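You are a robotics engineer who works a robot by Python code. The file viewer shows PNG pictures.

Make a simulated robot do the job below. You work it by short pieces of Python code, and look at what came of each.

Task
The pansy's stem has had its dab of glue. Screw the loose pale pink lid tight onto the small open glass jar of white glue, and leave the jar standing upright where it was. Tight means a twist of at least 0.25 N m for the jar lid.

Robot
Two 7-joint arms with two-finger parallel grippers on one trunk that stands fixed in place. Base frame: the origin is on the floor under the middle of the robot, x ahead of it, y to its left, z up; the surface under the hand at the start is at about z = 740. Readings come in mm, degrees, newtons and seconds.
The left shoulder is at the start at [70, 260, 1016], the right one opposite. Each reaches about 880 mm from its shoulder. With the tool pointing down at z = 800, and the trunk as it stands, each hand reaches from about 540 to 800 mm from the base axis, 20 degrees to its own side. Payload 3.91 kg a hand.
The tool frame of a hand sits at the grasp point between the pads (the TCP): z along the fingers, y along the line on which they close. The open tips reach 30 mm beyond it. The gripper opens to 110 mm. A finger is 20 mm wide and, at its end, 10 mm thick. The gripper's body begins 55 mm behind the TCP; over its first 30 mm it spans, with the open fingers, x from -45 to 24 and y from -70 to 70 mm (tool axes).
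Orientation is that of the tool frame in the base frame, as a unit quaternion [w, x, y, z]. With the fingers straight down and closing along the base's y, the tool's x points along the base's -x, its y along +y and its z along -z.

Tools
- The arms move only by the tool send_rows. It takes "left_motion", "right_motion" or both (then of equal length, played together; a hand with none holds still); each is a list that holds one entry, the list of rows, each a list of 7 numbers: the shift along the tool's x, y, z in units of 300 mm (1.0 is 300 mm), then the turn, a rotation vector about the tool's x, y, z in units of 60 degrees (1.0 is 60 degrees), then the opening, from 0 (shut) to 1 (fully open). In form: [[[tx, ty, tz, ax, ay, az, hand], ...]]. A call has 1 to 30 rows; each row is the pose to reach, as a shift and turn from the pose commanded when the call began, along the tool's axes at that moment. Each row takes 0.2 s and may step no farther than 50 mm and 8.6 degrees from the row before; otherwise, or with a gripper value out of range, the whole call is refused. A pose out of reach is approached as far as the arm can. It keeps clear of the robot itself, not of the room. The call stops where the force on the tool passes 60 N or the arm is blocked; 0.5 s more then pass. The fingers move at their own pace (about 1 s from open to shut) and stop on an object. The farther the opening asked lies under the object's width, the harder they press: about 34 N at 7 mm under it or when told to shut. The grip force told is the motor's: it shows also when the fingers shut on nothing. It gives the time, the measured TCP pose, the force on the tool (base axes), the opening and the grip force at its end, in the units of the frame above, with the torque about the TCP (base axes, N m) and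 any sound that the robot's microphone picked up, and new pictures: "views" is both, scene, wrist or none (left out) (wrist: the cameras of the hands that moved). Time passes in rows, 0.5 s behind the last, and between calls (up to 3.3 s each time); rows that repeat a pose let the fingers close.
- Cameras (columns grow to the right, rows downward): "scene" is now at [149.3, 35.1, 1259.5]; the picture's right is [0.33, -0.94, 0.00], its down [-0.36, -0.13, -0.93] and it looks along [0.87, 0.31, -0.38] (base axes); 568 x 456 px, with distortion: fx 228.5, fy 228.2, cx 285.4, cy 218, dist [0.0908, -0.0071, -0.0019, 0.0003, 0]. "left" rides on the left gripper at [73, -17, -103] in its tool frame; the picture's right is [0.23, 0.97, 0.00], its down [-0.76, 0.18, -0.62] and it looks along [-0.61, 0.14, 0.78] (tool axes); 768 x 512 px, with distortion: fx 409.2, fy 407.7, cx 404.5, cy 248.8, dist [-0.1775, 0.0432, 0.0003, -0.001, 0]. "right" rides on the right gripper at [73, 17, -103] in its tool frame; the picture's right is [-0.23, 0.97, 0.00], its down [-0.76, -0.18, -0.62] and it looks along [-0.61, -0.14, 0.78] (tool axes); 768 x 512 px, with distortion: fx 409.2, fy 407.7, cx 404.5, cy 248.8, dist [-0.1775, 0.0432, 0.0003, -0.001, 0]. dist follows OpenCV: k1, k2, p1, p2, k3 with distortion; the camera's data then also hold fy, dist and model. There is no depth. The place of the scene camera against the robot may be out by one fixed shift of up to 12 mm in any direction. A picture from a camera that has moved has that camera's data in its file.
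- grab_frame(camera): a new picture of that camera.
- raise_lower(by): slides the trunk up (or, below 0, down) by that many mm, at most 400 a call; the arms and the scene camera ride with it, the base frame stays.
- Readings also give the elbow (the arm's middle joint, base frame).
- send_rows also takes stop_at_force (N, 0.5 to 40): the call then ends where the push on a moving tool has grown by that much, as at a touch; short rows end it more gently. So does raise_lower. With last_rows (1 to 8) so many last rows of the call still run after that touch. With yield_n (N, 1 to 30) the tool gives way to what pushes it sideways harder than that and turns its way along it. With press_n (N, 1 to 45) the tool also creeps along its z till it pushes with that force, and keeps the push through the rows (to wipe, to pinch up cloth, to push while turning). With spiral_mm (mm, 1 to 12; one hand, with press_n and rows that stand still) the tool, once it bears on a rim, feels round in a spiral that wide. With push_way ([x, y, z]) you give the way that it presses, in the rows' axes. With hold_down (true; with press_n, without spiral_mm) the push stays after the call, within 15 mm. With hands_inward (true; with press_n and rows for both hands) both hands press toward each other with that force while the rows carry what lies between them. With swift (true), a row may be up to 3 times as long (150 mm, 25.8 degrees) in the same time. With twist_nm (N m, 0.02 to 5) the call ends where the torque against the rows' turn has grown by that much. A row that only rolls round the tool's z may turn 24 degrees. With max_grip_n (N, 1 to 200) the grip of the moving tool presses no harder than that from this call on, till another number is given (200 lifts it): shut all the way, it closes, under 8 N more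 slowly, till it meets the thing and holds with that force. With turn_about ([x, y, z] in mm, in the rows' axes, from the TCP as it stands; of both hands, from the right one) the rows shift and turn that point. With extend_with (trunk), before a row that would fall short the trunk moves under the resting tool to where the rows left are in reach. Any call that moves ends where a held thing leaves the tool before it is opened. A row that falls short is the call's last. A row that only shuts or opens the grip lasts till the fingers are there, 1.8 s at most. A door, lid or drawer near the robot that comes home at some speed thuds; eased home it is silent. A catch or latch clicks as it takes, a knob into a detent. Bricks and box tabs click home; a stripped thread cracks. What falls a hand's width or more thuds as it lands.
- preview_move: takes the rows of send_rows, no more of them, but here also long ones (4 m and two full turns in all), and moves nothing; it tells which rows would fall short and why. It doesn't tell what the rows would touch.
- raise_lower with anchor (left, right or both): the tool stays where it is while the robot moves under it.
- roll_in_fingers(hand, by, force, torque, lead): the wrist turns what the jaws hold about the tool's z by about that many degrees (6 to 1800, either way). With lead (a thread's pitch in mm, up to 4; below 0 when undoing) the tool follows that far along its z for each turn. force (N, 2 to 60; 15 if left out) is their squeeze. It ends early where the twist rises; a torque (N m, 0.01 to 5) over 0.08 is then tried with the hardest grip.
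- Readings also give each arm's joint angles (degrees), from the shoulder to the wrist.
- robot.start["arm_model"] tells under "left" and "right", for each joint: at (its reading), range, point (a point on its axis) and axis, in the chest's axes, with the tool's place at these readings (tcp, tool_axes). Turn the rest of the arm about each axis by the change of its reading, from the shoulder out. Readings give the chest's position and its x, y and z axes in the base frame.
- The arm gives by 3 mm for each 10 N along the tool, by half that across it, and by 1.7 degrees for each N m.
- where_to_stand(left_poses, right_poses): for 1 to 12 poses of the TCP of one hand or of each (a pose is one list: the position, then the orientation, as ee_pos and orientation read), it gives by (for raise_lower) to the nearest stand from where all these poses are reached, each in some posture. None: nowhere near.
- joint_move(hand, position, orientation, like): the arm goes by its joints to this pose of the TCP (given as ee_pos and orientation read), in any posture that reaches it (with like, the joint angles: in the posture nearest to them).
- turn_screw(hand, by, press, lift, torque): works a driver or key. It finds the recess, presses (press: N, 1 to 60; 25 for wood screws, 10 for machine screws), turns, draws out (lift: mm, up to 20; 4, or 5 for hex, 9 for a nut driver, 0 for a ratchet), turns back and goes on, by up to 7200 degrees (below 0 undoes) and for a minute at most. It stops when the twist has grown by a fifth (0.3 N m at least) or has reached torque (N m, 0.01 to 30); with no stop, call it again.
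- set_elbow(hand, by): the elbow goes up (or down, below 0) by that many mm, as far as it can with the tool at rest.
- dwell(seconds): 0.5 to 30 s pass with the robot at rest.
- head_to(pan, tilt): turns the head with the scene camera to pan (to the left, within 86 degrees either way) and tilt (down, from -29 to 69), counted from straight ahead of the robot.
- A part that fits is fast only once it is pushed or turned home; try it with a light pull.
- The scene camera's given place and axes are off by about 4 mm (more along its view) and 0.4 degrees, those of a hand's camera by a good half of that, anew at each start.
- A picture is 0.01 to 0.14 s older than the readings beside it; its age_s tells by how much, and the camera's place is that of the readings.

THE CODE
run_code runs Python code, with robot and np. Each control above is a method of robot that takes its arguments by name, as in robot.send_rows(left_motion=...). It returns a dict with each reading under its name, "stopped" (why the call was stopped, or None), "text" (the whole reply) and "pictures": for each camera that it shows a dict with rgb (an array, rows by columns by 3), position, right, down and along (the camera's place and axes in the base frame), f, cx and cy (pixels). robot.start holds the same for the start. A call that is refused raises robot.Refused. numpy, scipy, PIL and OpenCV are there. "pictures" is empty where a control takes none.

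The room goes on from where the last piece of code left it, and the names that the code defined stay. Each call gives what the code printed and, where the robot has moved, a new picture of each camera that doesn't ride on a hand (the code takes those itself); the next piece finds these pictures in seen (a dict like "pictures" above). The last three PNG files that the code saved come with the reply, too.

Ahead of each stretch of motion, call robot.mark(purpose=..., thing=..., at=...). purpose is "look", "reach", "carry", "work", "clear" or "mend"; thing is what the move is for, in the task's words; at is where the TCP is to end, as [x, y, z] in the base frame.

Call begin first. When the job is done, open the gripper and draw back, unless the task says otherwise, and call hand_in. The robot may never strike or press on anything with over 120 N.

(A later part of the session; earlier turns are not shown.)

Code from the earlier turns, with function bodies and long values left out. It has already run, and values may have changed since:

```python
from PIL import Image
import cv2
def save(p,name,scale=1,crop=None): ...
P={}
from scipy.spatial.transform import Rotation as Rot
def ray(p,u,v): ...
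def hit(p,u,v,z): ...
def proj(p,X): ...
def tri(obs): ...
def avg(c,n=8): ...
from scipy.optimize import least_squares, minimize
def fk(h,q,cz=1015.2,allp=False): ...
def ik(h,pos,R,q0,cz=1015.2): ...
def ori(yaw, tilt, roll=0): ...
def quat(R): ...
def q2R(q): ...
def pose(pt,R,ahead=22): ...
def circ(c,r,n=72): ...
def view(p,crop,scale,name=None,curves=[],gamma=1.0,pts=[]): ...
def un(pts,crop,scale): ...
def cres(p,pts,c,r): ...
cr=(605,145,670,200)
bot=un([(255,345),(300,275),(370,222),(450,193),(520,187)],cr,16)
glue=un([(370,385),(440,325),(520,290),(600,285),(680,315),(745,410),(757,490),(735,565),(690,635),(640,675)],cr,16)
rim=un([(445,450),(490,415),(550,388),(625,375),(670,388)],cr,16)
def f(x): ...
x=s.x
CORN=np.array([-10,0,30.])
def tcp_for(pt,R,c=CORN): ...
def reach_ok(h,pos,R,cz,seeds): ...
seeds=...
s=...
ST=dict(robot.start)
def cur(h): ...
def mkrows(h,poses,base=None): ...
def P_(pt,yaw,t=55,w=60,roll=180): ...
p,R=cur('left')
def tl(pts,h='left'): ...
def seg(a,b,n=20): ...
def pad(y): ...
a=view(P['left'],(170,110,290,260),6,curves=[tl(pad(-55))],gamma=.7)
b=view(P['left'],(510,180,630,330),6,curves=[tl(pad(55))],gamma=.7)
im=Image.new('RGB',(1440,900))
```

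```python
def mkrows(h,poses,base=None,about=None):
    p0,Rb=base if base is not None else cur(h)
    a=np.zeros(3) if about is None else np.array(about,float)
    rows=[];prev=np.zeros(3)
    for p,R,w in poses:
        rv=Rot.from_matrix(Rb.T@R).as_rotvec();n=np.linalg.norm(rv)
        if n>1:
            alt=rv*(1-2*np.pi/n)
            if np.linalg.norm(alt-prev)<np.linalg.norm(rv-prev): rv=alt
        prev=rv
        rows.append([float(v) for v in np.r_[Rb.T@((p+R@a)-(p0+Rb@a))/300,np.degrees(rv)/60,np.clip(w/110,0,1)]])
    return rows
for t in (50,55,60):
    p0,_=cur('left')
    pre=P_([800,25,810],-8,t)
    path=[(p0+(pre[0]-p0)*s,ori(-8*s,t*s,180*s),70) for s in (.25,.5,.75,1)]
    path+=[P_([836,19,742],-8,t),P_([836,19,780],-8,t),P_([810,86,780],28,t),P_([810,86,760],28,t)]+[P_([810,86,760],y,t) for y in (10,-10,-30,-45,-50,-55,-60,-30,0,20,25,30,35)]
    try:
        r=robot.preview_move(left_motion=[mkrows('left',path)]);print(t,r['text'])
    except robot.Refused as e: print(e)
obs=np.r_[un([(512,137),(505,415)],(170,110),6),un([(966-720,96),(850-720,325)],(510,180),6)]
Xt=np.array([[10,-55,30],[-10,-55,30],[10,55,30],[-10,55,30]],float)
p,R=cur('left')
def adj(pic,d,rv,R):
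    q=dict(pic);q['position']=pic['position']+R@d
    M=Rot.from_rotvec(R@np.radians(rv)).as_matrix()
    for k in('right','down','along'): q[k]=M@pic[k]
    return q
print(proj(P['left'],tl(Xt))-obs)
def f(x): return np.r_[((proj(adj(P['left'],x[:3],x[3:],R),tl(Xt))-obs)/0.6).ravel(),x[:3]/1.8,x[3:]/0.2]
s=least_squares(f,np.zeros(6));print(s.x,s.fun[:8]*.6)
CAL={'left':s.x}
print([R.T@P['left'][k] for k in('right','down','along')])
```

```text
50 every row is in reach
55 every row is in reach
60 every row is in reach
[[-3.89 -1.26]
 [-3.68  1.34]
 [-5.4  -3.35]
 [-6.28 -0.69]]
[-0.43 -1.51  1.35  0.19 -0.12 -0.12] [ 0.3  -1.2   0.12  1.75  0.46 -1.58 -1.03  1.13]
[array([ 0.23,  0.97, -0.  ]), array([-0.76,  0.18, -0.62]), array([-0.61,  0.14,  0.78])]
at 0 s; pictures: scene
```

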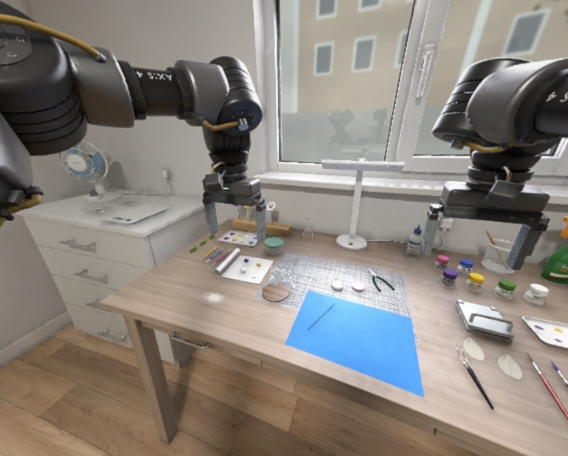

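```python
Xt=np.array([[9.5,-55,30],[-9.5,-55,30],[9.5,55,30],[-9.5,55,30]],float)
s=least_squares(f,np.zeros(6));print(s.x,s.fun[:8]*.6);CAL['left']=s.x
def ease(n,k=3):
    v=np.minimum(np.minimum(np.arange(1,n+1),np.arange(n,0,-1)),k).astype(float);return np.cumsum(v)/v.sum()
CMD={h:(*cur(h),110) for h in('left','right')}
LOG=[]
def go(h,poses,base=None,about=None,show=True,**kw):
    b=CMD[h][:2] if base is None else base
    if about is not None: kw['turn_about']=[float(v) for v in about]
    r=robot.send_rows(**{h+'_motion':[mkrows(h,poses,b,about)]},**kw)
    ST.update(r);CMD[h]=poses[-1];LOG.append({k:v for k,v in r.items() if k!='pictures'})
    if show: print(r['text'])
    p,R=cur(h);print('err',p-poses[-1][0],np.degrees(Rot.from_matrix(R@poses[-1][1].T).as_rotvec()),'corner',p+R@CORN)
    return r
def pic(h,n=6):
    q=avg(h,n)
    if h in CAL: q=adj(q,CAL[h][:3],CAL[h][3:],cur(h)[1])
    if h!='scene': q['tool']=cur(h);q['w']=ST[h+'_grip_width']
    return q
L0=adj(P['left'],CAL['left'][:3],CAL['left'][3:],cur('left')[1]);L0['tool']=cur('left')
p0,_=cur('left');pre=P_([738,38,805],-6,55,62)
path=[(p0+(pre[0]-p0)*s,ori(-6*s,55*s,180*s),110+(62-110)*s) for s in ease(26)]
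rows=mkrows('left',path)
print(max(np.degrees(Rot.from_matrix(a[1].T@b[1]).magnitude()) for a,b in zip(path,path[1:])),np.linalg.norm(np.diff(np.array(rows)[:,3:6],axis=0),axis=1).max()*60)
pv=robot.preview_move(left_motion=[rows]);print(pv['text'])
if 'every row' in pv['text']:
    robot.mark(purpose='reach',thing='pale pink lid',at=[float(v) for v in P_([836,19,742],-6)[0]])
    go('left',path)
    L1=pic('left');save(L1,'l.png',1.8)
```

```text
[-0.78 -1.58  1.42  0.17 -0.03 -0.14] [ 0.11 -0.1  -0.03  0.5   0.15 -0.59 -0.32  0.17]
8.080855675443297 9.125649122528014
every row is in reach
t: 5.6
left_ee_pos: [718.5, 39.8, 830.3]
left_orientation: [0.025, 0.886, -0.044, 0.461]
left_wrist_force: [0.3, -0.1, -0.3]
left_moment: [0.01, 0.0, -0.01]
left_grip_width: 62.7
left_grip_force: 0.1
left_joint angles: [108.5, 2.6, -126.1, 85.2, -43.6, -32.5, -14.0]
left_elbow: [435.5, 250.7, 1119.5]
right_ee_pos: [615.6, -143.8, 1048.1]
right_orientation: [0.0, 0.0, 1.0, 0.0]
right_wrist_force: [0.2, 0.1, 0.1]
right_moment: [0.02, -0.01, 0.01]
right_grip_width: 109.8
right_grip_force: 0.0
right_joint angles: [131.6, -7.8, -146.2, 46.8, -83.5, 69.9, 125.8]
right_elbow: [365.6, -189.5, 1242.7]
left joints allow a turn about the tool's z of: [170.0, -360.0]
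trunk travel left (down, up): [-526.0, 414.0]
chest position: [-0.9, -0.6, 1015.2]
chest axes: [[1.0, 0.0, -0.0002], [0.0, 1.0, 0.0001], [0.0002, -0.0001, 1.0]]
head pan, tilt: [19.4, 22.3]
err [-0.76 -0.17 -0.1 ] [-0.21  0.03  0.2 ] corner [737.23  37.8  804.9 ]
at 6 s; pictures: scene, l.png
```

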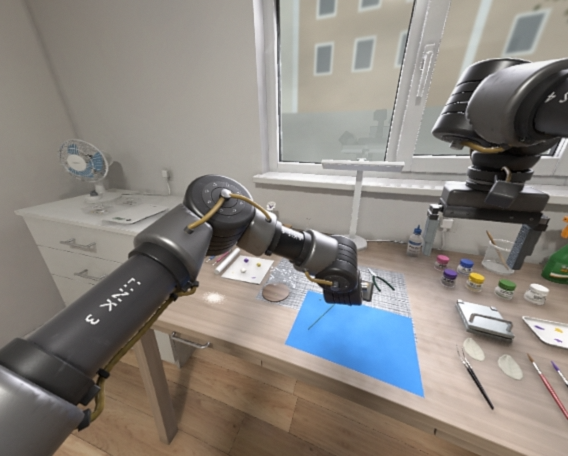

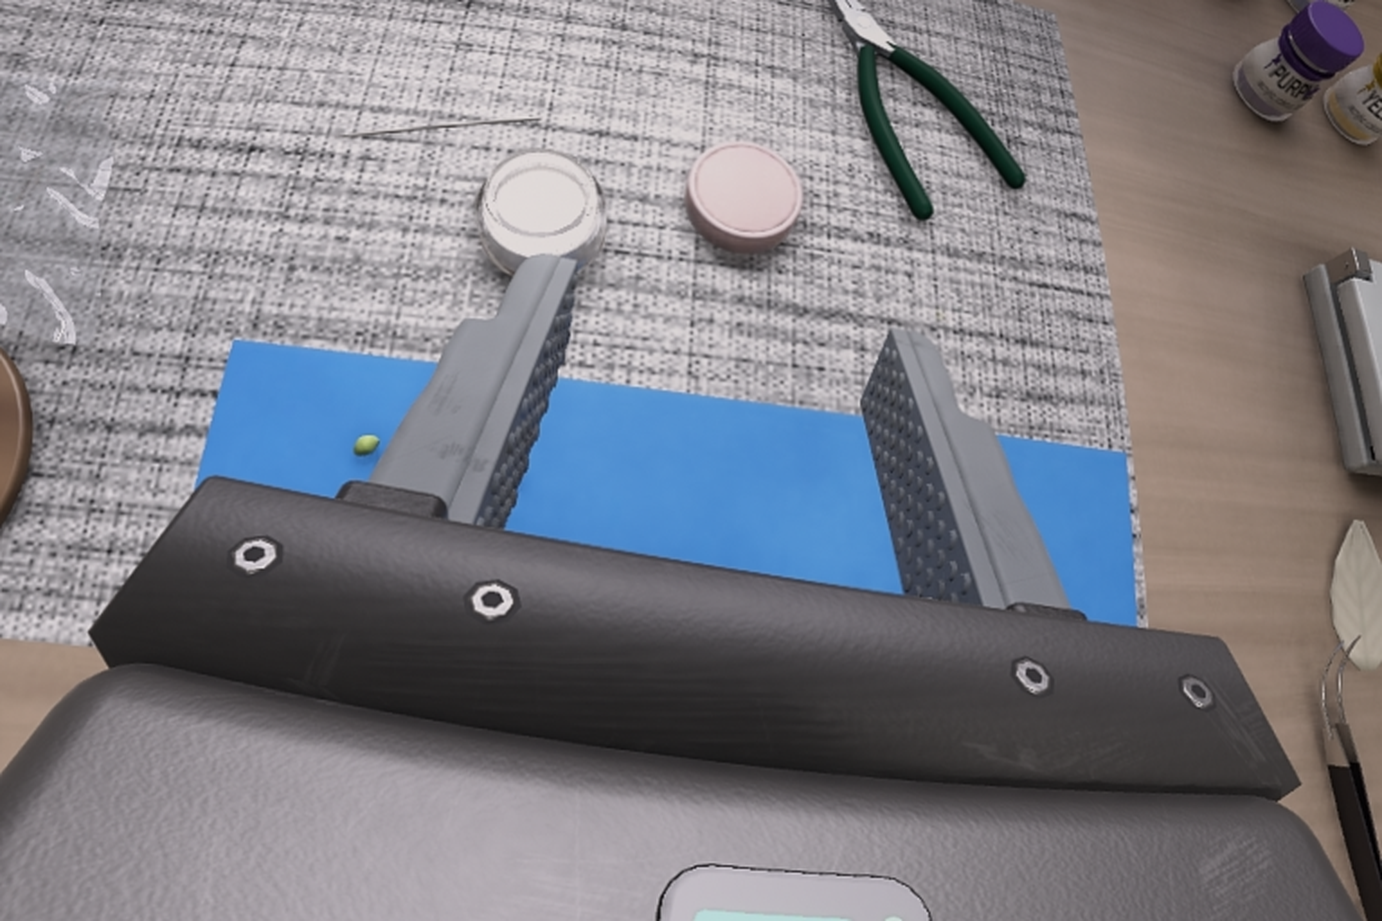

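```python
L1=pic('left',12)
view(L1,(255,70,350,165),11,'a.png',gamma=1.6)
view(L1,(370,65,460,155),11,'b.png')
print(hit(L1,343/1.8,136/1.8,741),hit(L1,540/1.8,120/1.8,741),hit(L1,925/1.8,215/1.8,743))
print(tri([(L1,232/1.8-.5,340/1.8-.5),(L0,399/1.5-.5,290/1.5-.5),(P['right'],1060/1.5-.5,184/1.5-.5)]))
print(tri([(L1,1126/1.8-.5,453/1.8-.5),(L0,54/1.5-.5,219/1.5-.5),(P['right'],678/1.5-.5,241/1.5-.5)]))
```

```text
[833.23 158.59 741.  ] [847.68  95.16 741.  ] [830.29 -41.12 743.  ]
(array([759.77, 175.59, 739.22]), [np.float64(1.619101438032309), np.float64(0.4182674788183341), np.float64(1.4550880631684031)])
(array([ 753.06, -122.91,  734.93]), [np.float64(1.6237127288391227), np.float64(0.7858906835183369), np.float64(0.9209459436288401)])
at 6 s; pictures: a.png, b.png
```

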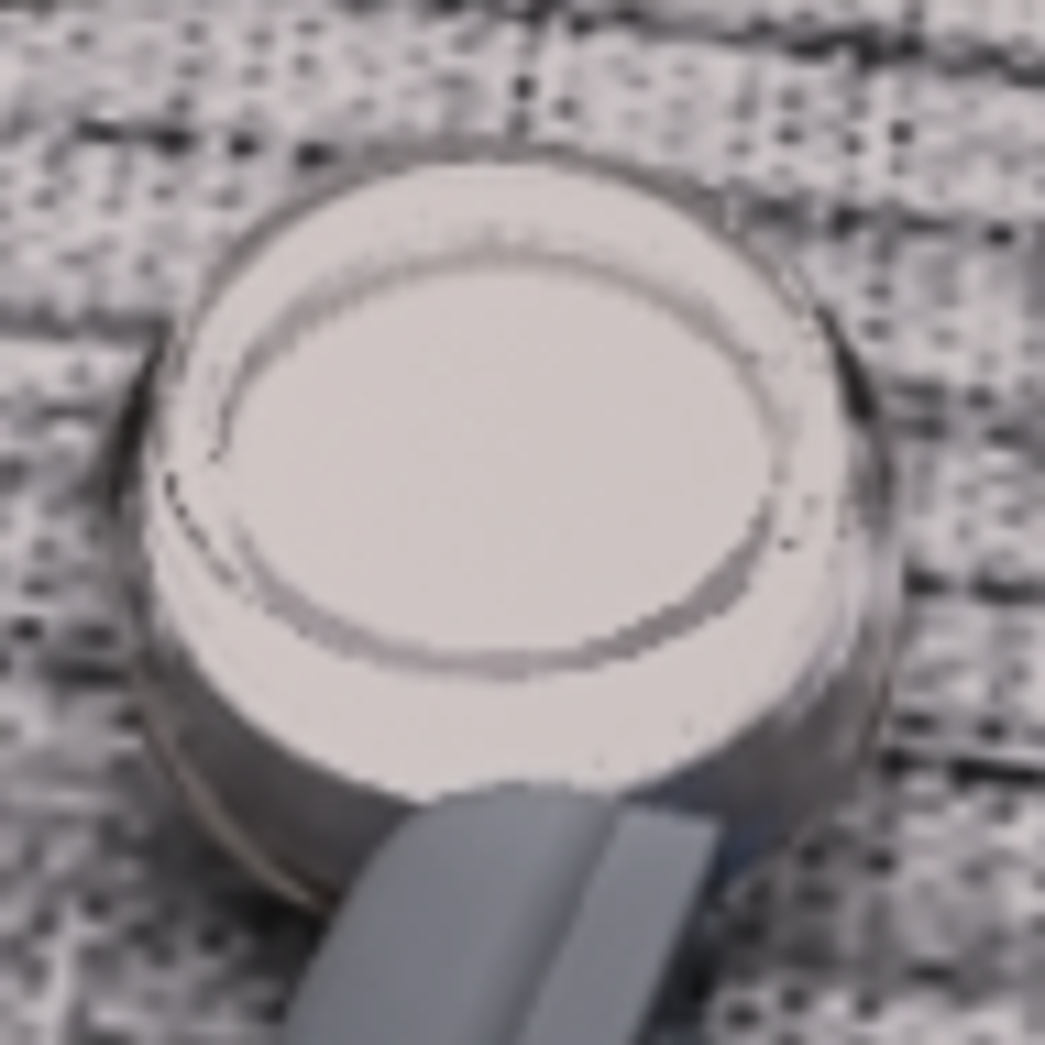

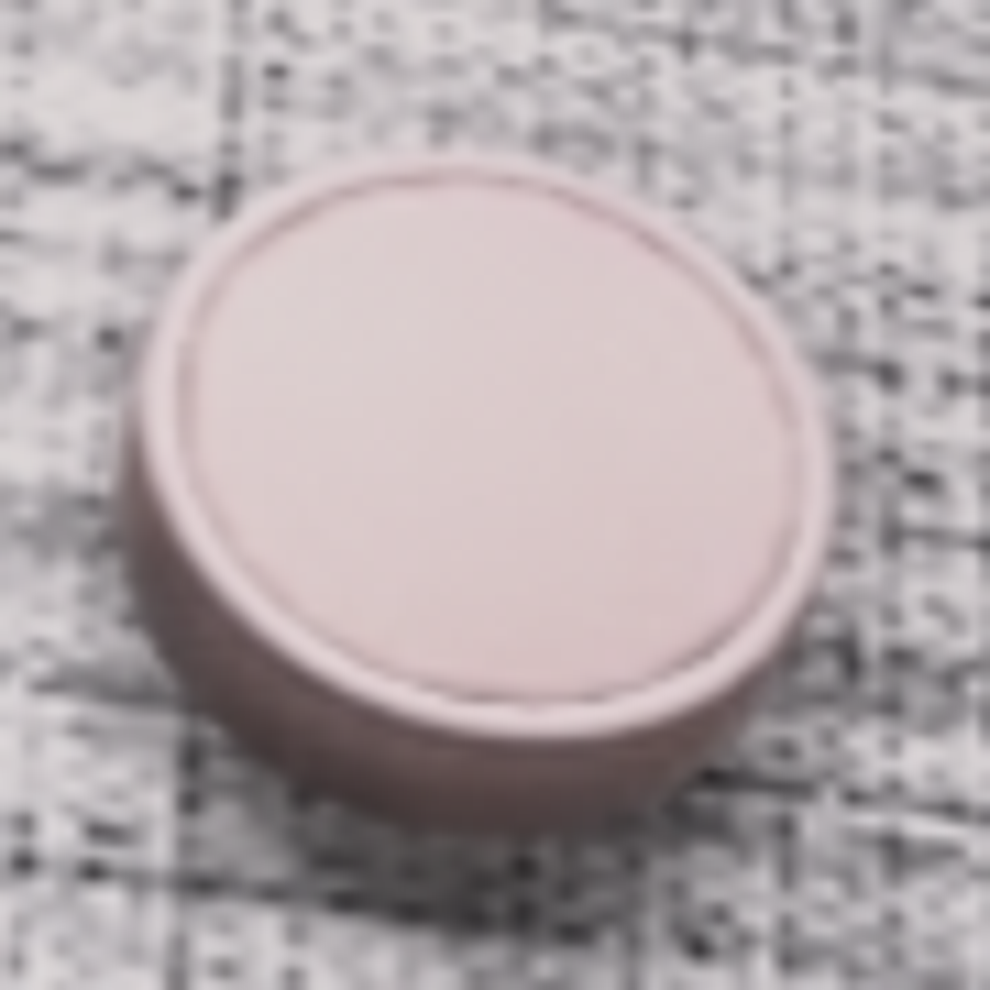

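```python
ca=(255,70,350,165);cb=(370,65,460,155)
ltop=un([(140,400),(160,305),(235,215),(330,165),(450,148),(580,170),(700,238),(790,340),(832,450),(822,560),(770,645),(680,712),(550,740),(430,727),(300,670),(200,570),(155,480)],cb,11)
lbot=un([(128,540),(165,640),(240,735),(340,800),(450,833),(560,835),(660,805),(720,760)],cb,11)
ZT=740
s=least_squares(lambda x:np.r_[cres(L1,ltop,[x[0],x[1],x[3]],x[2]-.3),cres(L1,lbot,[x[0],x[1],ZT],x[2])],[830,20,20,750]);print(s.x,s.fun);xl=s.x
jrim=un([(165,400),(185,320),(250,230),(350,170),(490,143),(620,165),(740,225),(815,320),(845,420),(720,615),(620,662),(490,682),(370,665),(270,615),(172,490)],ca,11)
jbot=un([(150,720),(200,820),(260,885),(320,925),(740,900),(810,840),(870,740)],ca,11)
jsh=un([(108,490),(120,410),(150,345),(835,325),(880,420),(900,530)],ca,11)
s=least_squares(lambda x:np.r_[cres(L1,jrim,[x[0],x[1],x[3]],x[4]),cres(L1,jbot,[x[0],x[1],ZT+1],x[2]),cres(L1,jsh,[x[0],x[1],x[5]],x[2])],[810,86,21,764,18,755]);print(s.x,s.fun);xj=s.x
view(L1,ca,11,'a.png',gamma=1.3,curves=[circ([xj[0],xj[1],ZT+1],xj[2]),circ([xj[0],xj[1],xj[3]],xj[4]),circ([xj[0],xj[1],xj[5]],xj[2])])
view(L1,cb,11,'b.png',curves=[circ([xl[0],xl[1],ZT],xl[2]),circ([xl[0],xl[1],xl[3]],xl[2])])
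```

```text
[824.96  25.19  19.29 749.07] [ 0.18  0.2   0.02  0.06  0.13  0.27  0.02 -0.18 -0.17 -0.28 -0.35 -0.11
 -0.02  0.13  0.26  0.07  0.04 -0.57 -0.55 -0.2   0.04  0.2   0.34  0.37
  0.14]
[804.42  88.51  19.09 761.97  15.62 755.09] [ 0.01 -0.01  0.02 -0.12 -0.21 -0.34  0.07  0.25  0.73 -0.07 -0.3  -0.28
 -0.07  0.06  0.26 -0.03 -0.09  0.07  0.16 -0.09 -0.09 -0.07 -0.01  0.11
  0.15 -0.09 -0.26  0.24]
at 6 s; pictures: a.png, b.png
```

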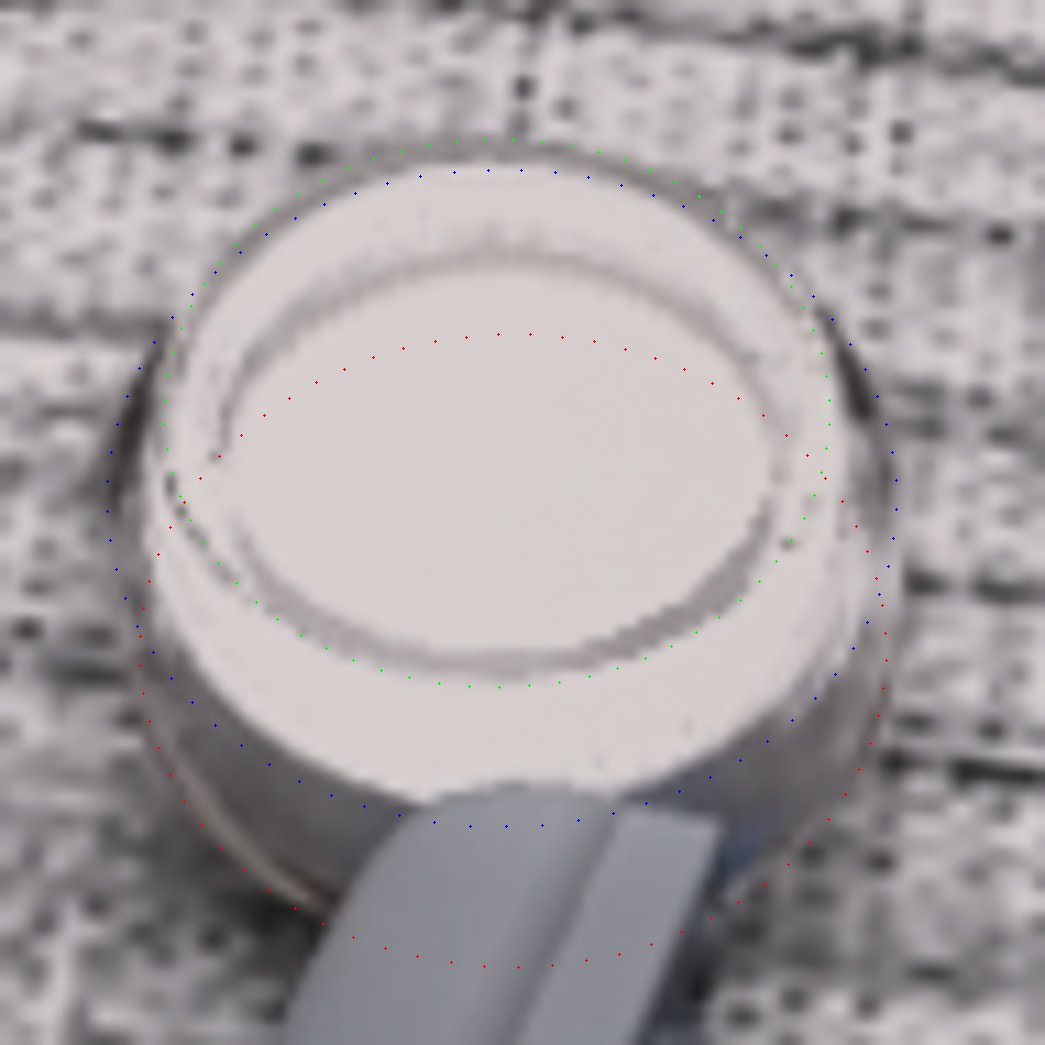

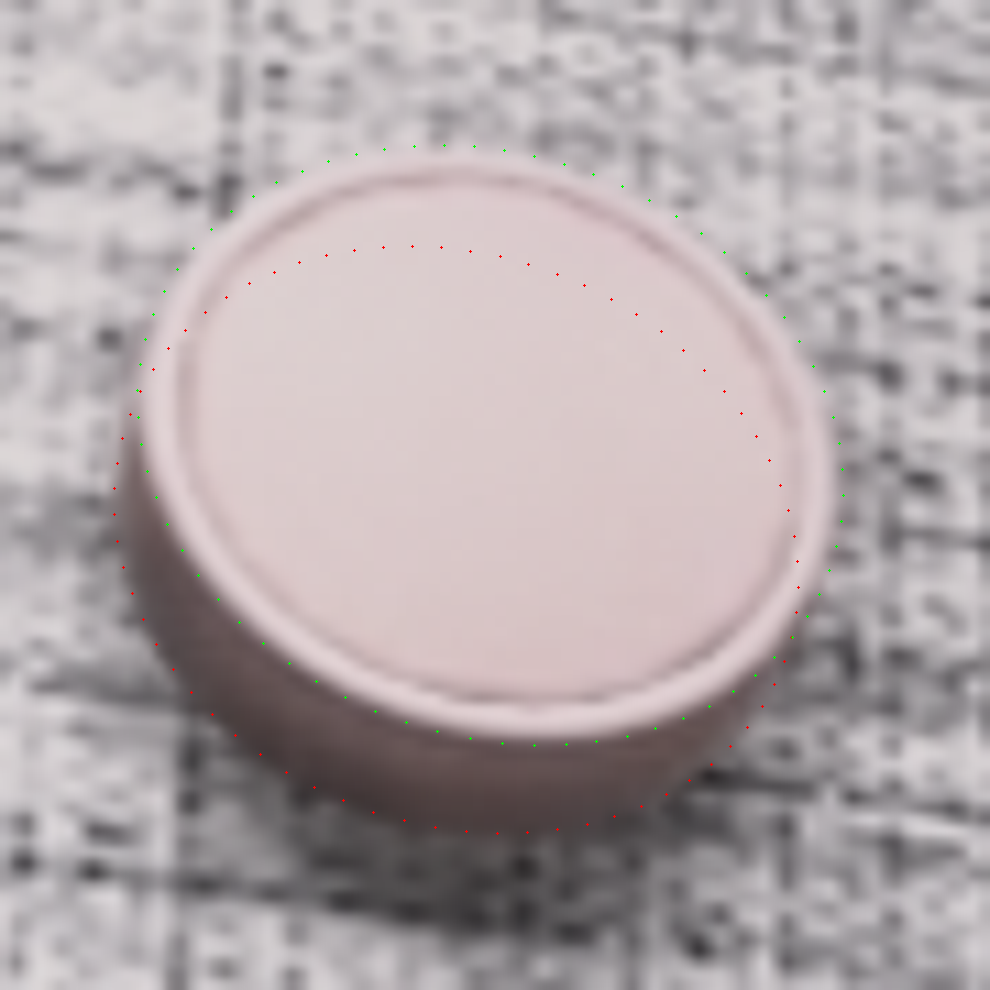

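```python
def cpath(a,b,n,k=3,t=55):
    # a,b = (corner xyz, yaw, opening)
    return [P_(np.array(a[0],float)+(np.array(b[0],float)-a[0])*s,a[1]+(b[1]-a[1])*s,t,a[2]+(b[2]-a[2])*s) for s in ease(n,k)]
for y in (8,12,16,20):
    print(y,robot.preview_move(left_motion=[mkrows('left',[P_([818,24,768],y),P_([826,25,741],y),P_([826,25,775],y),P_([805,88,775],35),P_([805,88,758],35)],CMD['left'][:2])])['text'])
ys=list(range(30,-80,-5))+[-30,0]+list(range(30,60,5))
print(list(enumerate(ys,1)))
print(robot.preview_move(left_motion=[mkrows('left',[P_([805,88,756],y) for y in ys],CMD['left'][:2])])['text'])
path=cpath(([738,38,805],-6,62),([816,23.5,768],10,49),8)
go('left',path)
L2=pic('left',10);save(L2,'l.png',1.8)
```

```text
8 every row is in reach
12 every row is in reach
16 every row is in reach
20 every row is in reach
[(1, 30), (2, 25), (3, 20), (4, 15), (5, 10), (6, 5), (7, 0), (8, -5), (9, -10), (10, -15), (11, -20), (12, -25), (13, -30), (14, -35), (15, -40), (16, -45), (17, -50), (18, -55), (19, -60), (20, -65), (21, -70), (22, -75), (23, -30), (24, 0), (25, 30), (26, 35), (27, 40), (28, 45), (29, 50), (30, 55)]
left hand would fall short: row 29, 30 (row 29: joint 2 at its end (1 is at the shoulder); short by 3.0 mm and 4.0 degrees; no clear posture reaches the last pose from here; it does with the tool turned by [-10.0, -14.0, -25.0] degrees about the base axes; with extend_with the robot looks for a place from which the rows are in reach)
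t: 7.8
left_ee_pos: [795.3, 20.3, 793.5]
left_orientation: [-0.038, 0.884, 0.08, 0.459]
left_wrist_force: [0.2, -0.7, 0.2]
left_moment: [0.0, 0.03, 0.0]
left_grip_width: 47.7
left_grip_force: 0.1
left_joint angles: [93.9, -12.2, -119.9, 42.4, -50.8, -26.4, -22.1]
left_elbow: [432.5, 154.9, 1026.4]
right_ee_pos: [615.5, -143.9, 1048.2]
right_orientation: [0.0, 0.0, 1.0, 0.0]
right_wrist_force: [-0.3, 0.9, -0.2]
right_moment: [0.0, -0.02, 0.01]
right_grip_width: 109.8
right_grip_force: 0.0
right_joint angles: [131.7, -7.9, -146.5, 46.7, -83.4, 70.2, 125.7]
right_elbow: [367.4, -191.6, 1242.2]
left joints allow a turn about the tool's z of: [170.0, -340.0]
trunk travel left (down, up): [-526.0, 414.0]
chest position: [-0.1, -0.5, 1015.3]
chest axes: [[1.0, 0.0, -0.0001], [0.0, 1.0, 0.0002], [0.0001, -0.0002, 1.0]]
head pan, tilt: [19.4, 22.3]
err [-2.15  0.07  0.1 ] [-0.38  0.09  0.16] corner [813.81  23.45 768.05]
at 8 s; pictures: scene, l.png
```

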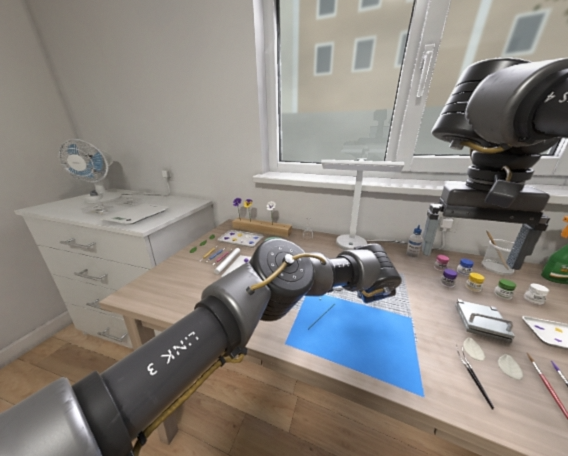

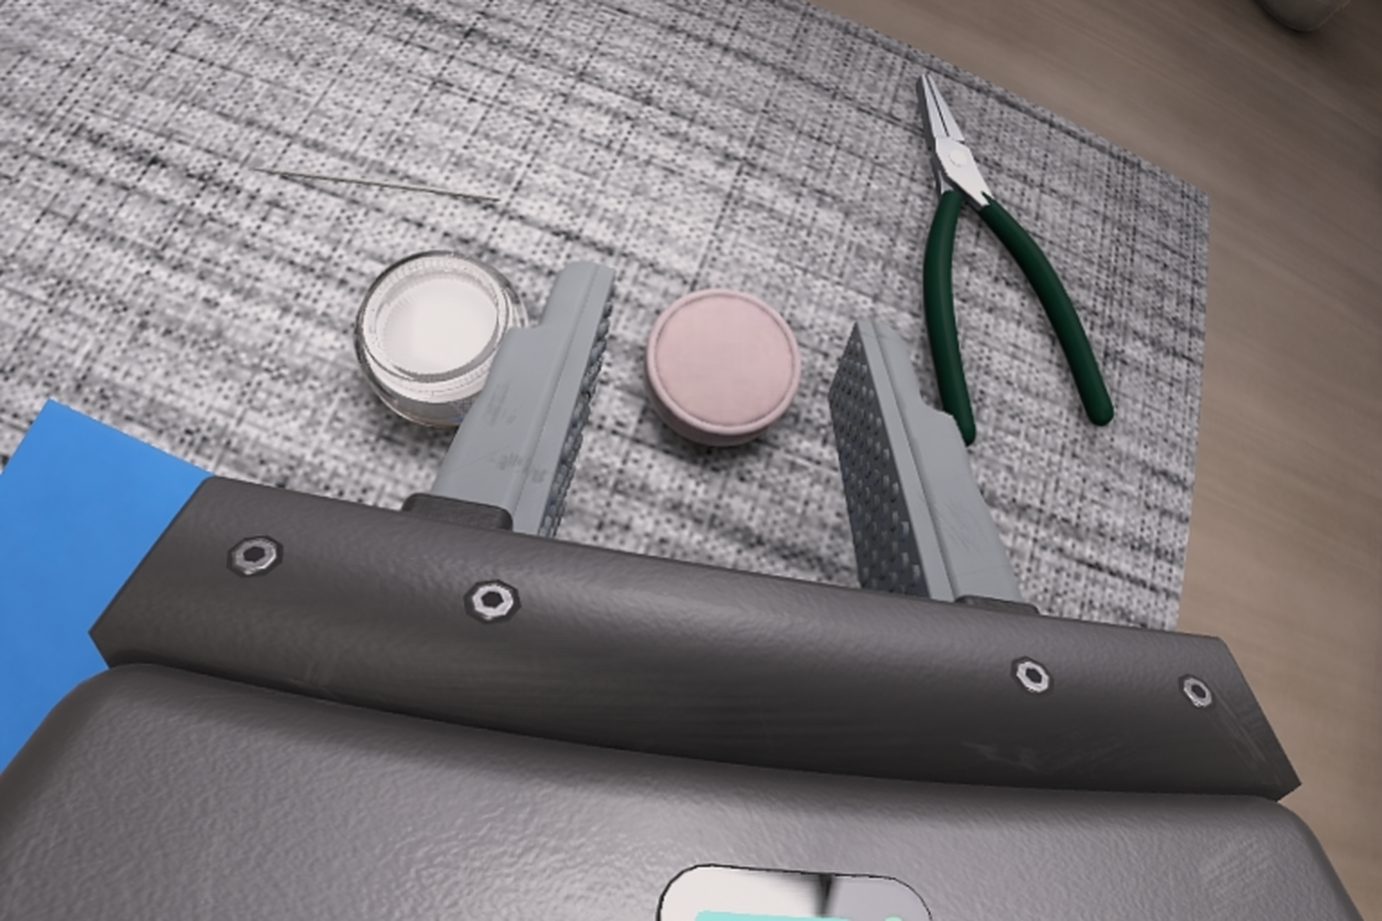

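```python
for Lx in (L0,L1,L2):
    p,R=Lx['tool'];print(R.T@(Lx['position']-p),R.T@Lx['along']*100,R.T@Lx['right']*100)
def match(A,B,mask=None):
    sift=cv2.SIFT_create(4000)
    g=lambda p:cv2.cvtColor(p['rgb'],cv2.COLOR_RGB2GRAY)
    k1,d1=sift.detectAndCompute(g(A),None);k2,d2=sift.detectAndCompute(g(B),None)
    ms=[m for m,n in cv2.BFMatcher().knnMatch(d1,d2,k=2) if m.distance<.75*n.distance]
    return np.array([k1[m.queryIdx].pt for m in ms])-.25,np.array([k2[m.trainIdx].pt for m in ms])-.25
a,b=match(L1,L2)
out=[]
for u,v in zip(a,b):
    if np.linalg.norm(u-v)<5: continue
    X,e=tri([(L1,*u),(L2,*v)])
    if e[0]<1.5 and 725<X[2]<755: out.append(np.r_[X,e[0]])
out=np.array(out);print(len(out),np.percentile(out[:,2],[10,25,50,75,90]),np.median(out[:,3]))
A=np.c_[out[:,0]-815,out[:,1]-50,np.ones(len(out))];print(np.linalg.lstsq(A,out[:,2],rcond=None)[0]*[100,100,1])
ca2=(190,135,300,245);cb2=(350,152,455,257)
view(L2,ca2,10,'a.png',gamma=1.3,curves=[circ([xj[0],xj[1],ZT+1],xj[2]),circ([xj[0],xj[1],xj[3]],xj[4]),circ([xj[0],xj[1],xj[5]],xj[2])])
view(L2,cb2,10,'b.png',curves=[circ([xl[0],xl[1],ZT],xl[2]),circ([xl[0],xl[1],xl[3]],xl[2])])
```

```text
[  73.02  -16.58 -101.18] [-60.74  14.03  78.19] [22.85 97.35  0.27]
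[  71.18  -19.72 -102.35] [-60.65  14.03  78.26] [22.99 97.33  0.37]
[  72.53  -19.   -100.65] [-60.64  13.85  78.3 ] [22.86 97.35  0.5 ]
831 [733.69 734.73 735.56 735.88 736.04] 0.2557104982782362
[ -0.96   0.62 735.05]
at 8 s; pictures: a.png, b.png
```

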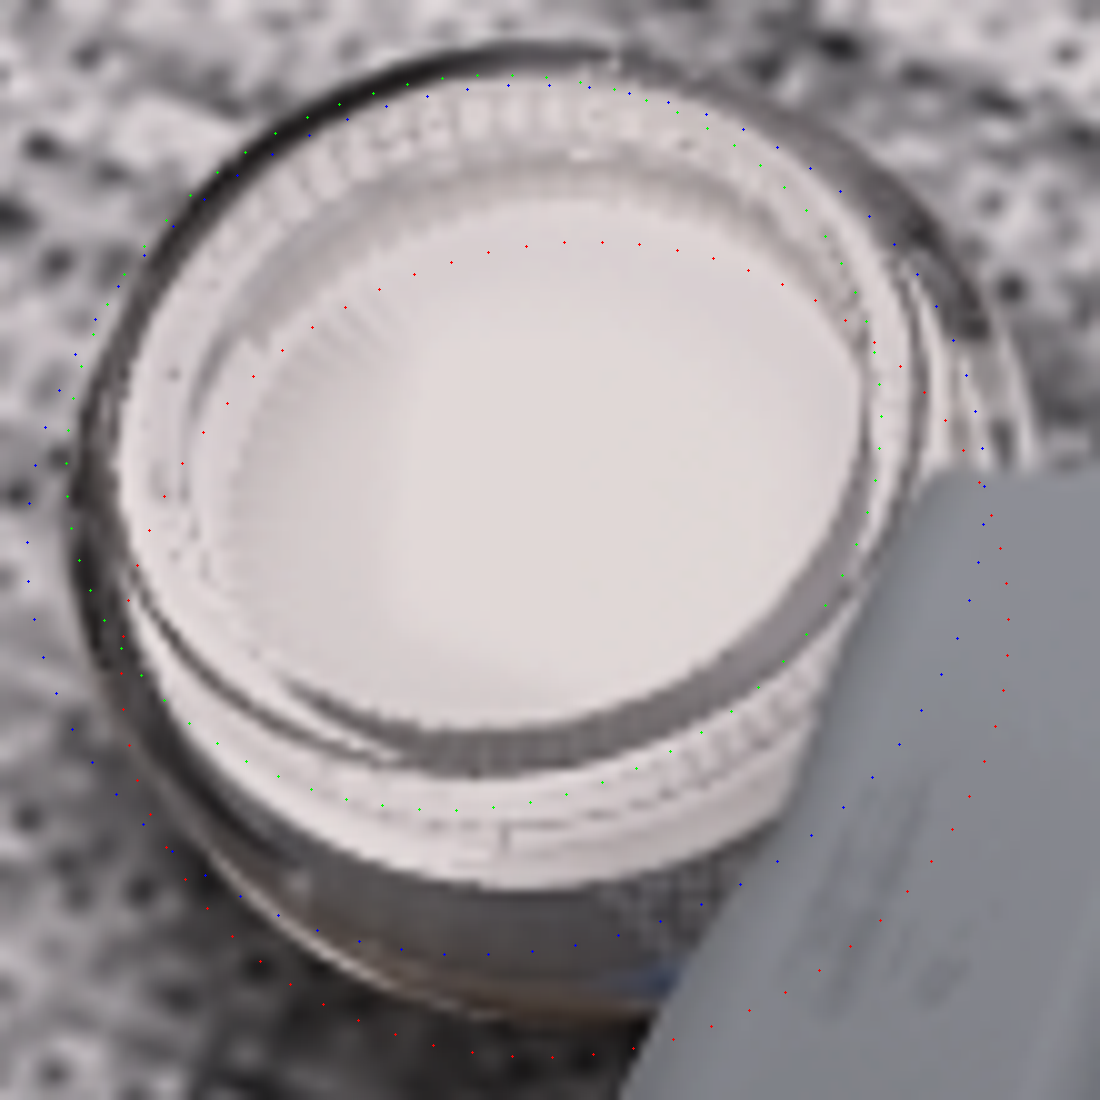

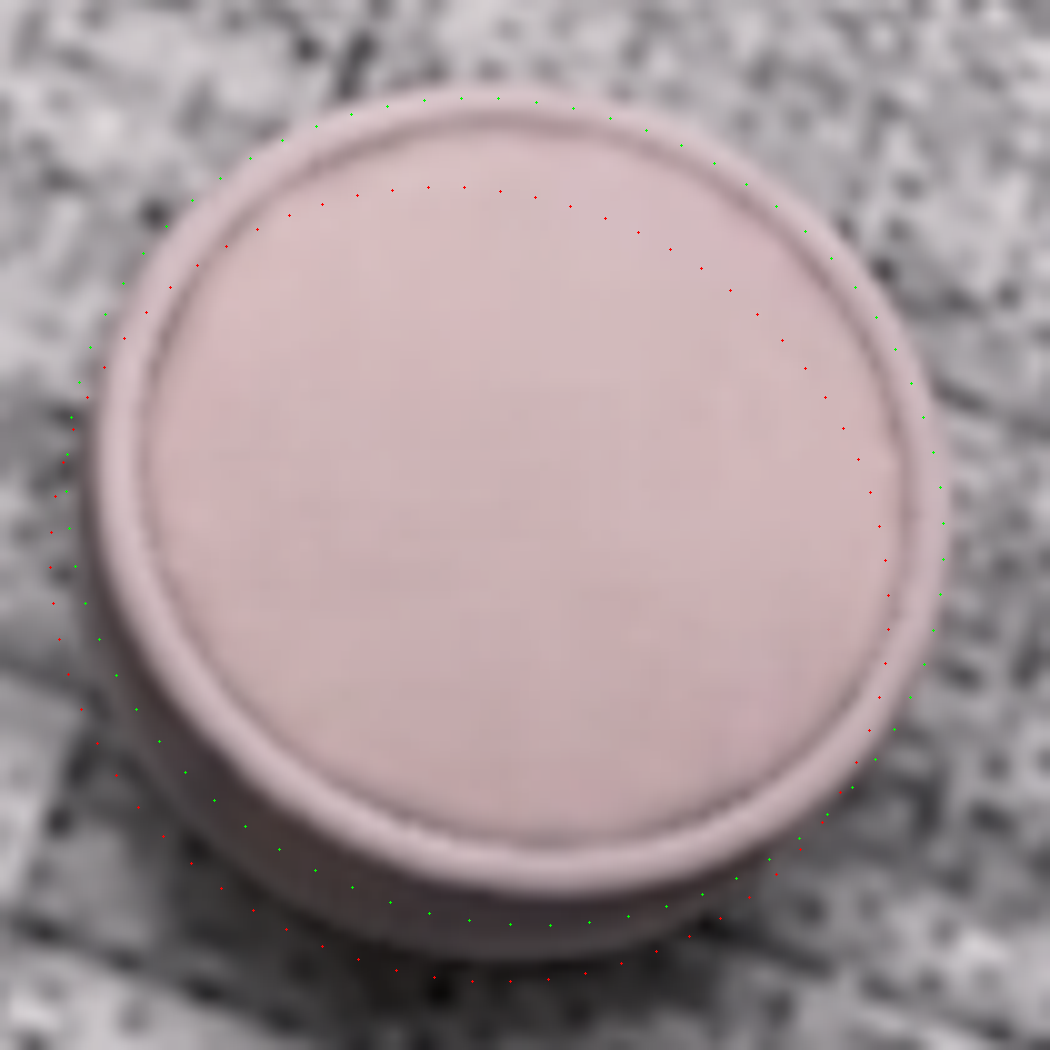

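```python
print(robot.grab_frame(camera='left').keys())
def fresh(s=0.5,show=False):
    r=robot.dwell(seconds=s);ST.update(r);LOG.append({k:v for k,v in r.items() if k!='pictures'})
    if show: print(r['text'])
    return r
r=fresh();print(r['t'],r['left_ee_pos'],r['left_orientation'],r['left_grip_width'],r['left_wrist_force'],r['left_moment'])
q=robot.grab_frame(camera='left')['pictures']['left'];p,R=cur('left');print(q['position'],R.T@(q['position']-p),p-CMD['left'][0])
ims=[view(L1,(280,130,340,200),8,gamma=.8),view(L1,(465,170,525,240),8,gamma=.8),view(L2,(300,135,360,205),8,gamma=.8),view(L2,(445,165,505,235),8,gamma=.8)]
im=Image.new('RGB',(960,1120))
for i,a in enumerate(ims): im.paste(a,(480*(i%2),560*(i//2)))
im.save('a.png')
```

```text
dict_keys(['stopped', 'text', 'taken', 'pictures'])
8.3 [795.4, 20.4, 793.6] [-0.038, 0.884, 0.08, 0.459] 47.7 [0.0, 0.3, 0.2] [0.0, -0.02, 0.01]
[751.6  31.1 912.1] [  73.24  -17.51 -102.  ] [-2.05  0.17  0.2 ]
at 8 s; pictures: scene, a.png
```

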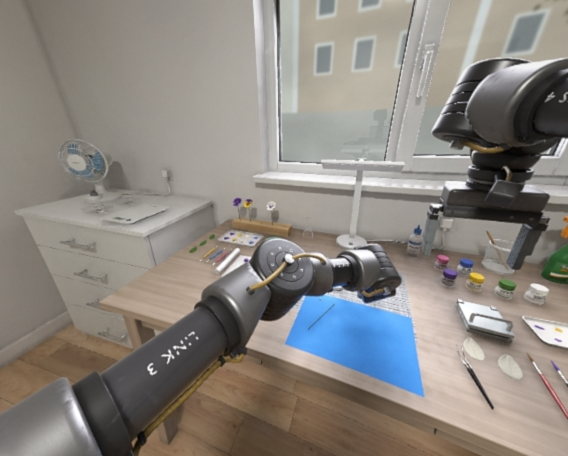

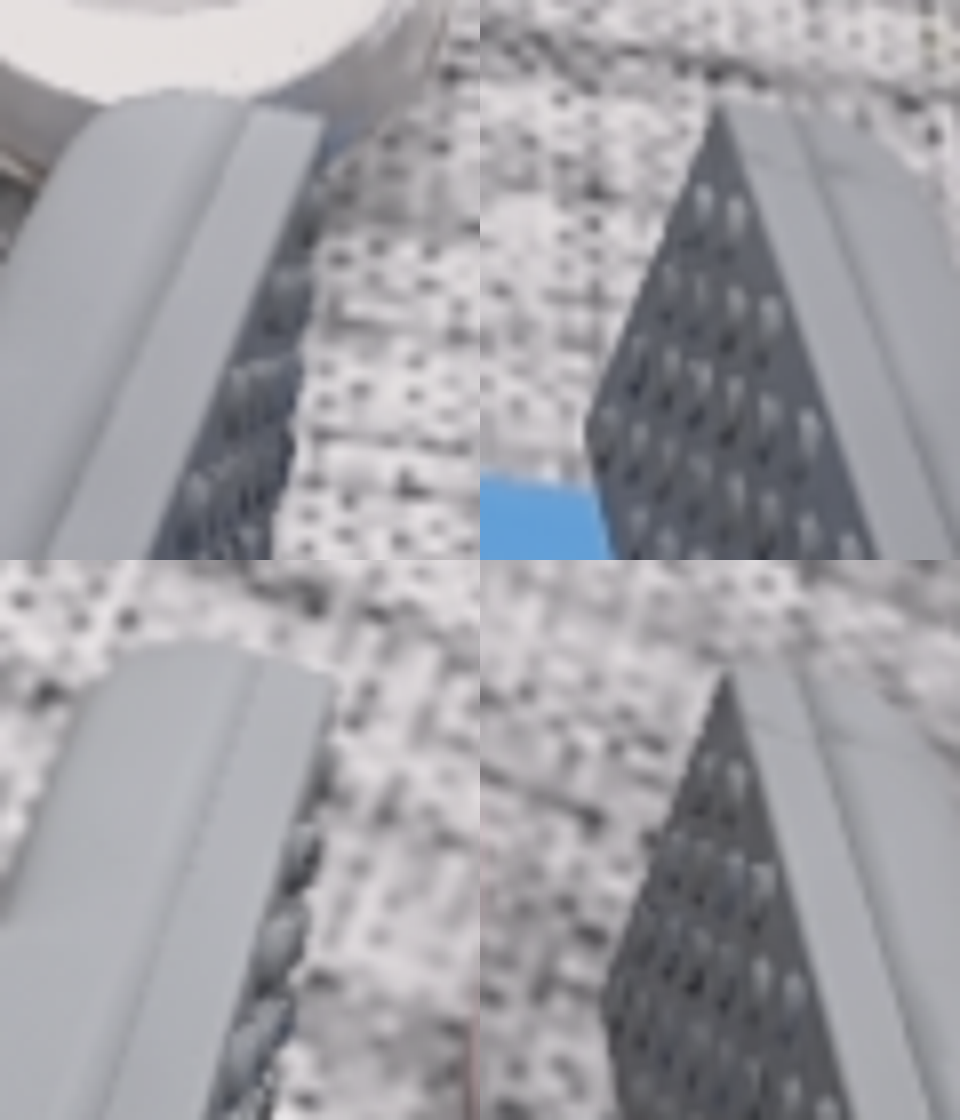

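```python
Rn=np.array([[0.2262,0.9741,0],[-0.7616,0.1768,-0.6235],[-0.6073,0.1410,0.7818]]).T;U,_,Vt=np.linalg.svd(Rn);Rn=U@Vt
mn=np.array([73,-17,-103.])
def camfrom(base,p,R,x):
    q=dict(base);M=R@Rot.from_rotvec(np.radians(x[3:6])).as_matrix()@Rn
    q['position']=p+R@(mn+x[:3]);q['right'],q['down'],q['along']=M.T;return q
FO=[(110.1,1,-1,obs[0]),(110.1,-1,-1,obs[1]),(110.1,1,1,obs[2]),(110.1,-1,1,obs[3]),
(62.7,1,-1,un([(326,119)],(280,130),8)[0]),(62.7,1,1,un([(720-480,98)],(465,170),8)[0]),(62.7,-1,1,un([(582-480,425)],(465,170),8)[0]),
(47.7,1,-1,un([(336,676-560)],(300,135),8)[0]),(47.7,1,1,un([(727-480,660-560)],(445,165),8)[0]),(47.7,-1,1,un([(602-480,985-560)],(445,165),8)[0])]
def f(x):
    c=camfrom(L2,np.zeros(3),np.eye(3),x)
    r=[(proj(c,[sx*(9.5+x[7]),sy*(w/2+x[6]),30+x[8]])[0]-uv)/.5 for w,sx,sy,uv in FO]
    return np.r_[np.ravel(r),x[:3]/1.5,x[3:6]/.2,x[6:]/.4]
s=least_squares(f,np.zeros(9));print(s.x,s.fun[:20]*.5);MX=s.x[:6]
def raw(Lx):
    R=Lx['tool'][1];return adj(Lx,-CAL['left'][:3],-CAL['left'][3:],R)
keep=[i for i in range(len(a if False else []))]
ma,mb=match(L1,L2)
for nm,A_,B_ in (('given',raw(L1),raw(L2)),('given+cal',L1,L2),('reading',camfrom(L1,*L1['tool'],MX),camfrom(L2,*L2['tool'],MX)),('cmd',camfrom(L1,*pre[:2],MX),camfrom(L2,*CMD['left'][:2],MX))):
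    out=[]
    for u,v in zip(ma,mb):
        if np.linalg.norm(u-v)<5: continue
        X,e=tri([(A_,*u),(B_,*v)])
        if e[0]<1.5 and 725<X[2]<755: out.append(np.r_[X,e[0],u,v])
    out=np.array(out);A=np.c_[out[:,0]-815,out[:,1]-50,np.ones(len(out))]
    print(nm,len(out),np.percentile(out[:,2],[10,50,90]),np.median(out[:,3]),np.linalg.lstsq(A,out[:,2],rcond=None)[0]*[100,100,1])
```

```text
[ 0.94  0.15 -0.26  0.14  0.01 -0.14  0.91  0.    0.02] [-0.25 -0.09 -0.36 -0.14  0.27 -0.5   0.08 -0.3   0.55  0.39 -0.4  -0.11
  0.18 -0.45  0.27 -0.09 -0.18  0.33 -0.17  0.9 ]
given 831 [733.59 736.34 736.86] 0.41606208551219825 [ -0.78   1.12 735.32]
given+cal 831 [733.69 735.56 736.04] 0.2557104982782362 [ -0.96   0.62 735.05]
reading 831 [741.14 741.64 742.38] 0.11606310694586322 [ -0.22  -0.39 741.93]
cmd 831 [736.79 739.67 740.35] 0.3411283247241862 [  0.02   1.33 738.5 ]
at 8 s; pictures: none, as the robot has not moved
```

```python
def pic(h='left',n=8):
    q=avg(h,n);q=camfrom(q,*cur(h),MX);q['tool']=cur(h);q['w']=ST[h+'_grip_width'];return q
L1=camfrom(L1,*L1['tool'],MX);L2=camfrom(L2,*L2['tool'],MX)
ZT=741.7
lg1=un([(187,400),(205,300),(280,220),(370,183),(460,177),(560,192),(660,248),(745,345),(803,470),(790,570),(730,650),(640,694),(530,706),(420,690),(300,625),(215,510)],cb,11)
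lg2=un([(146,450),(170,320),(250,210),(370,140),(490,121),(620,140),(750,210),(860,340),(910,500),(895,640),(820,765),(690,835),(560,848),(420,825),(270,735),(175,600)],cb2,10)
lt2=un([(93,450),(120,310),(220,180),(360,103),(500,81),(650,108),(790,190),(900,330),(951,510),(930,670),(850,790),(720,872),(560,897),(400,867),(240,770),(130,620)],cb2,10)
lb2=un([(100,700),(190,840),(330,925),(480,962),(600,950),(700,915)],cb2,10)
def f(x):
    return np.r_[cres(L1,lg1,[x[0],x[1],x[3]],x[4]),cres(L2,lg2,[x[0],x[1],x[3]],x[4]),cres(L1,ltop,[x[0],x[1],x[3]-.5],x[2]-.2),cres(L2,lt2,[x[0],x[1],x[3]-.5],x[2]-.2),cres(L1,lbot,[x[0],x[1],x[5]],x[2]),cres(L2,lb2,[x[0],x[1],x[5]],x[2])]
s=least_squares(f,[825,25,19,751,17,741]);print(s.x,s.fun.std());xl=s.x
jr2=un([(135,590),(220,690),(350,758),(480,780),(620,760),(750,695),(850,595),(915,470),(922,370),(895,265),(780,150),(640,85),(500,72),(350,110),(220,205),(135,340),(112,460)],ca2,10)
jb2=un([(215,870),(300,940),(400,995),(520,1025),(630,1025)],ca2,10)
js2=un([(68,520),(85,370),(160,225),(300,100),(450,48),(570,40),(760,90),(900,200),(985,310),(1035,440)],ca2,10)
def f(x):
    return np.r_[cres(L1,jrim,[x[0],x[1],x[3]],x[4]),cres(L2,jr2,[x[0],x[1],x[3]],x[4]),cres(L1,jbot,[x[0],x[1],x[6]],x[2]),cres(L2,jb2,[x[0],x[1],x[6]],x[2]),cres(L1,jsh,[x[0],x[1],x[5]],x[2]),cres(L2,js2,[x[0],x[1],x[5]],x[2])]
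s=least_squares(f,[804,88,19,764,16,755,742]);print(s.x,s.fun.std());xj=s.x
view(L2,ca2,10,'a.png',gamma=1.3,curves=[circ([xj[0],xj[1],xj[6]],xj[2]),circ([xj[0],xj[1],xj[3]],xj[4]),circ([xj[0],xj[1],xj[5]],xj[2])])
view(L2,cb2,10,'b.png',curves=[circ([xl[0],xl[1],xl[5]],xl[2]),circ([xl[0],xl[1],xl[3]],xl[4])])
```

```text
[824.91  22.06  19.18 752.76  16.94 743.22] 0.269889372725507
[805.46  85.32  19.17 763.6   15.58 758.06 743.1 ] 0.38800313190530267
at 8 s; pictures: a.png, b.png
```

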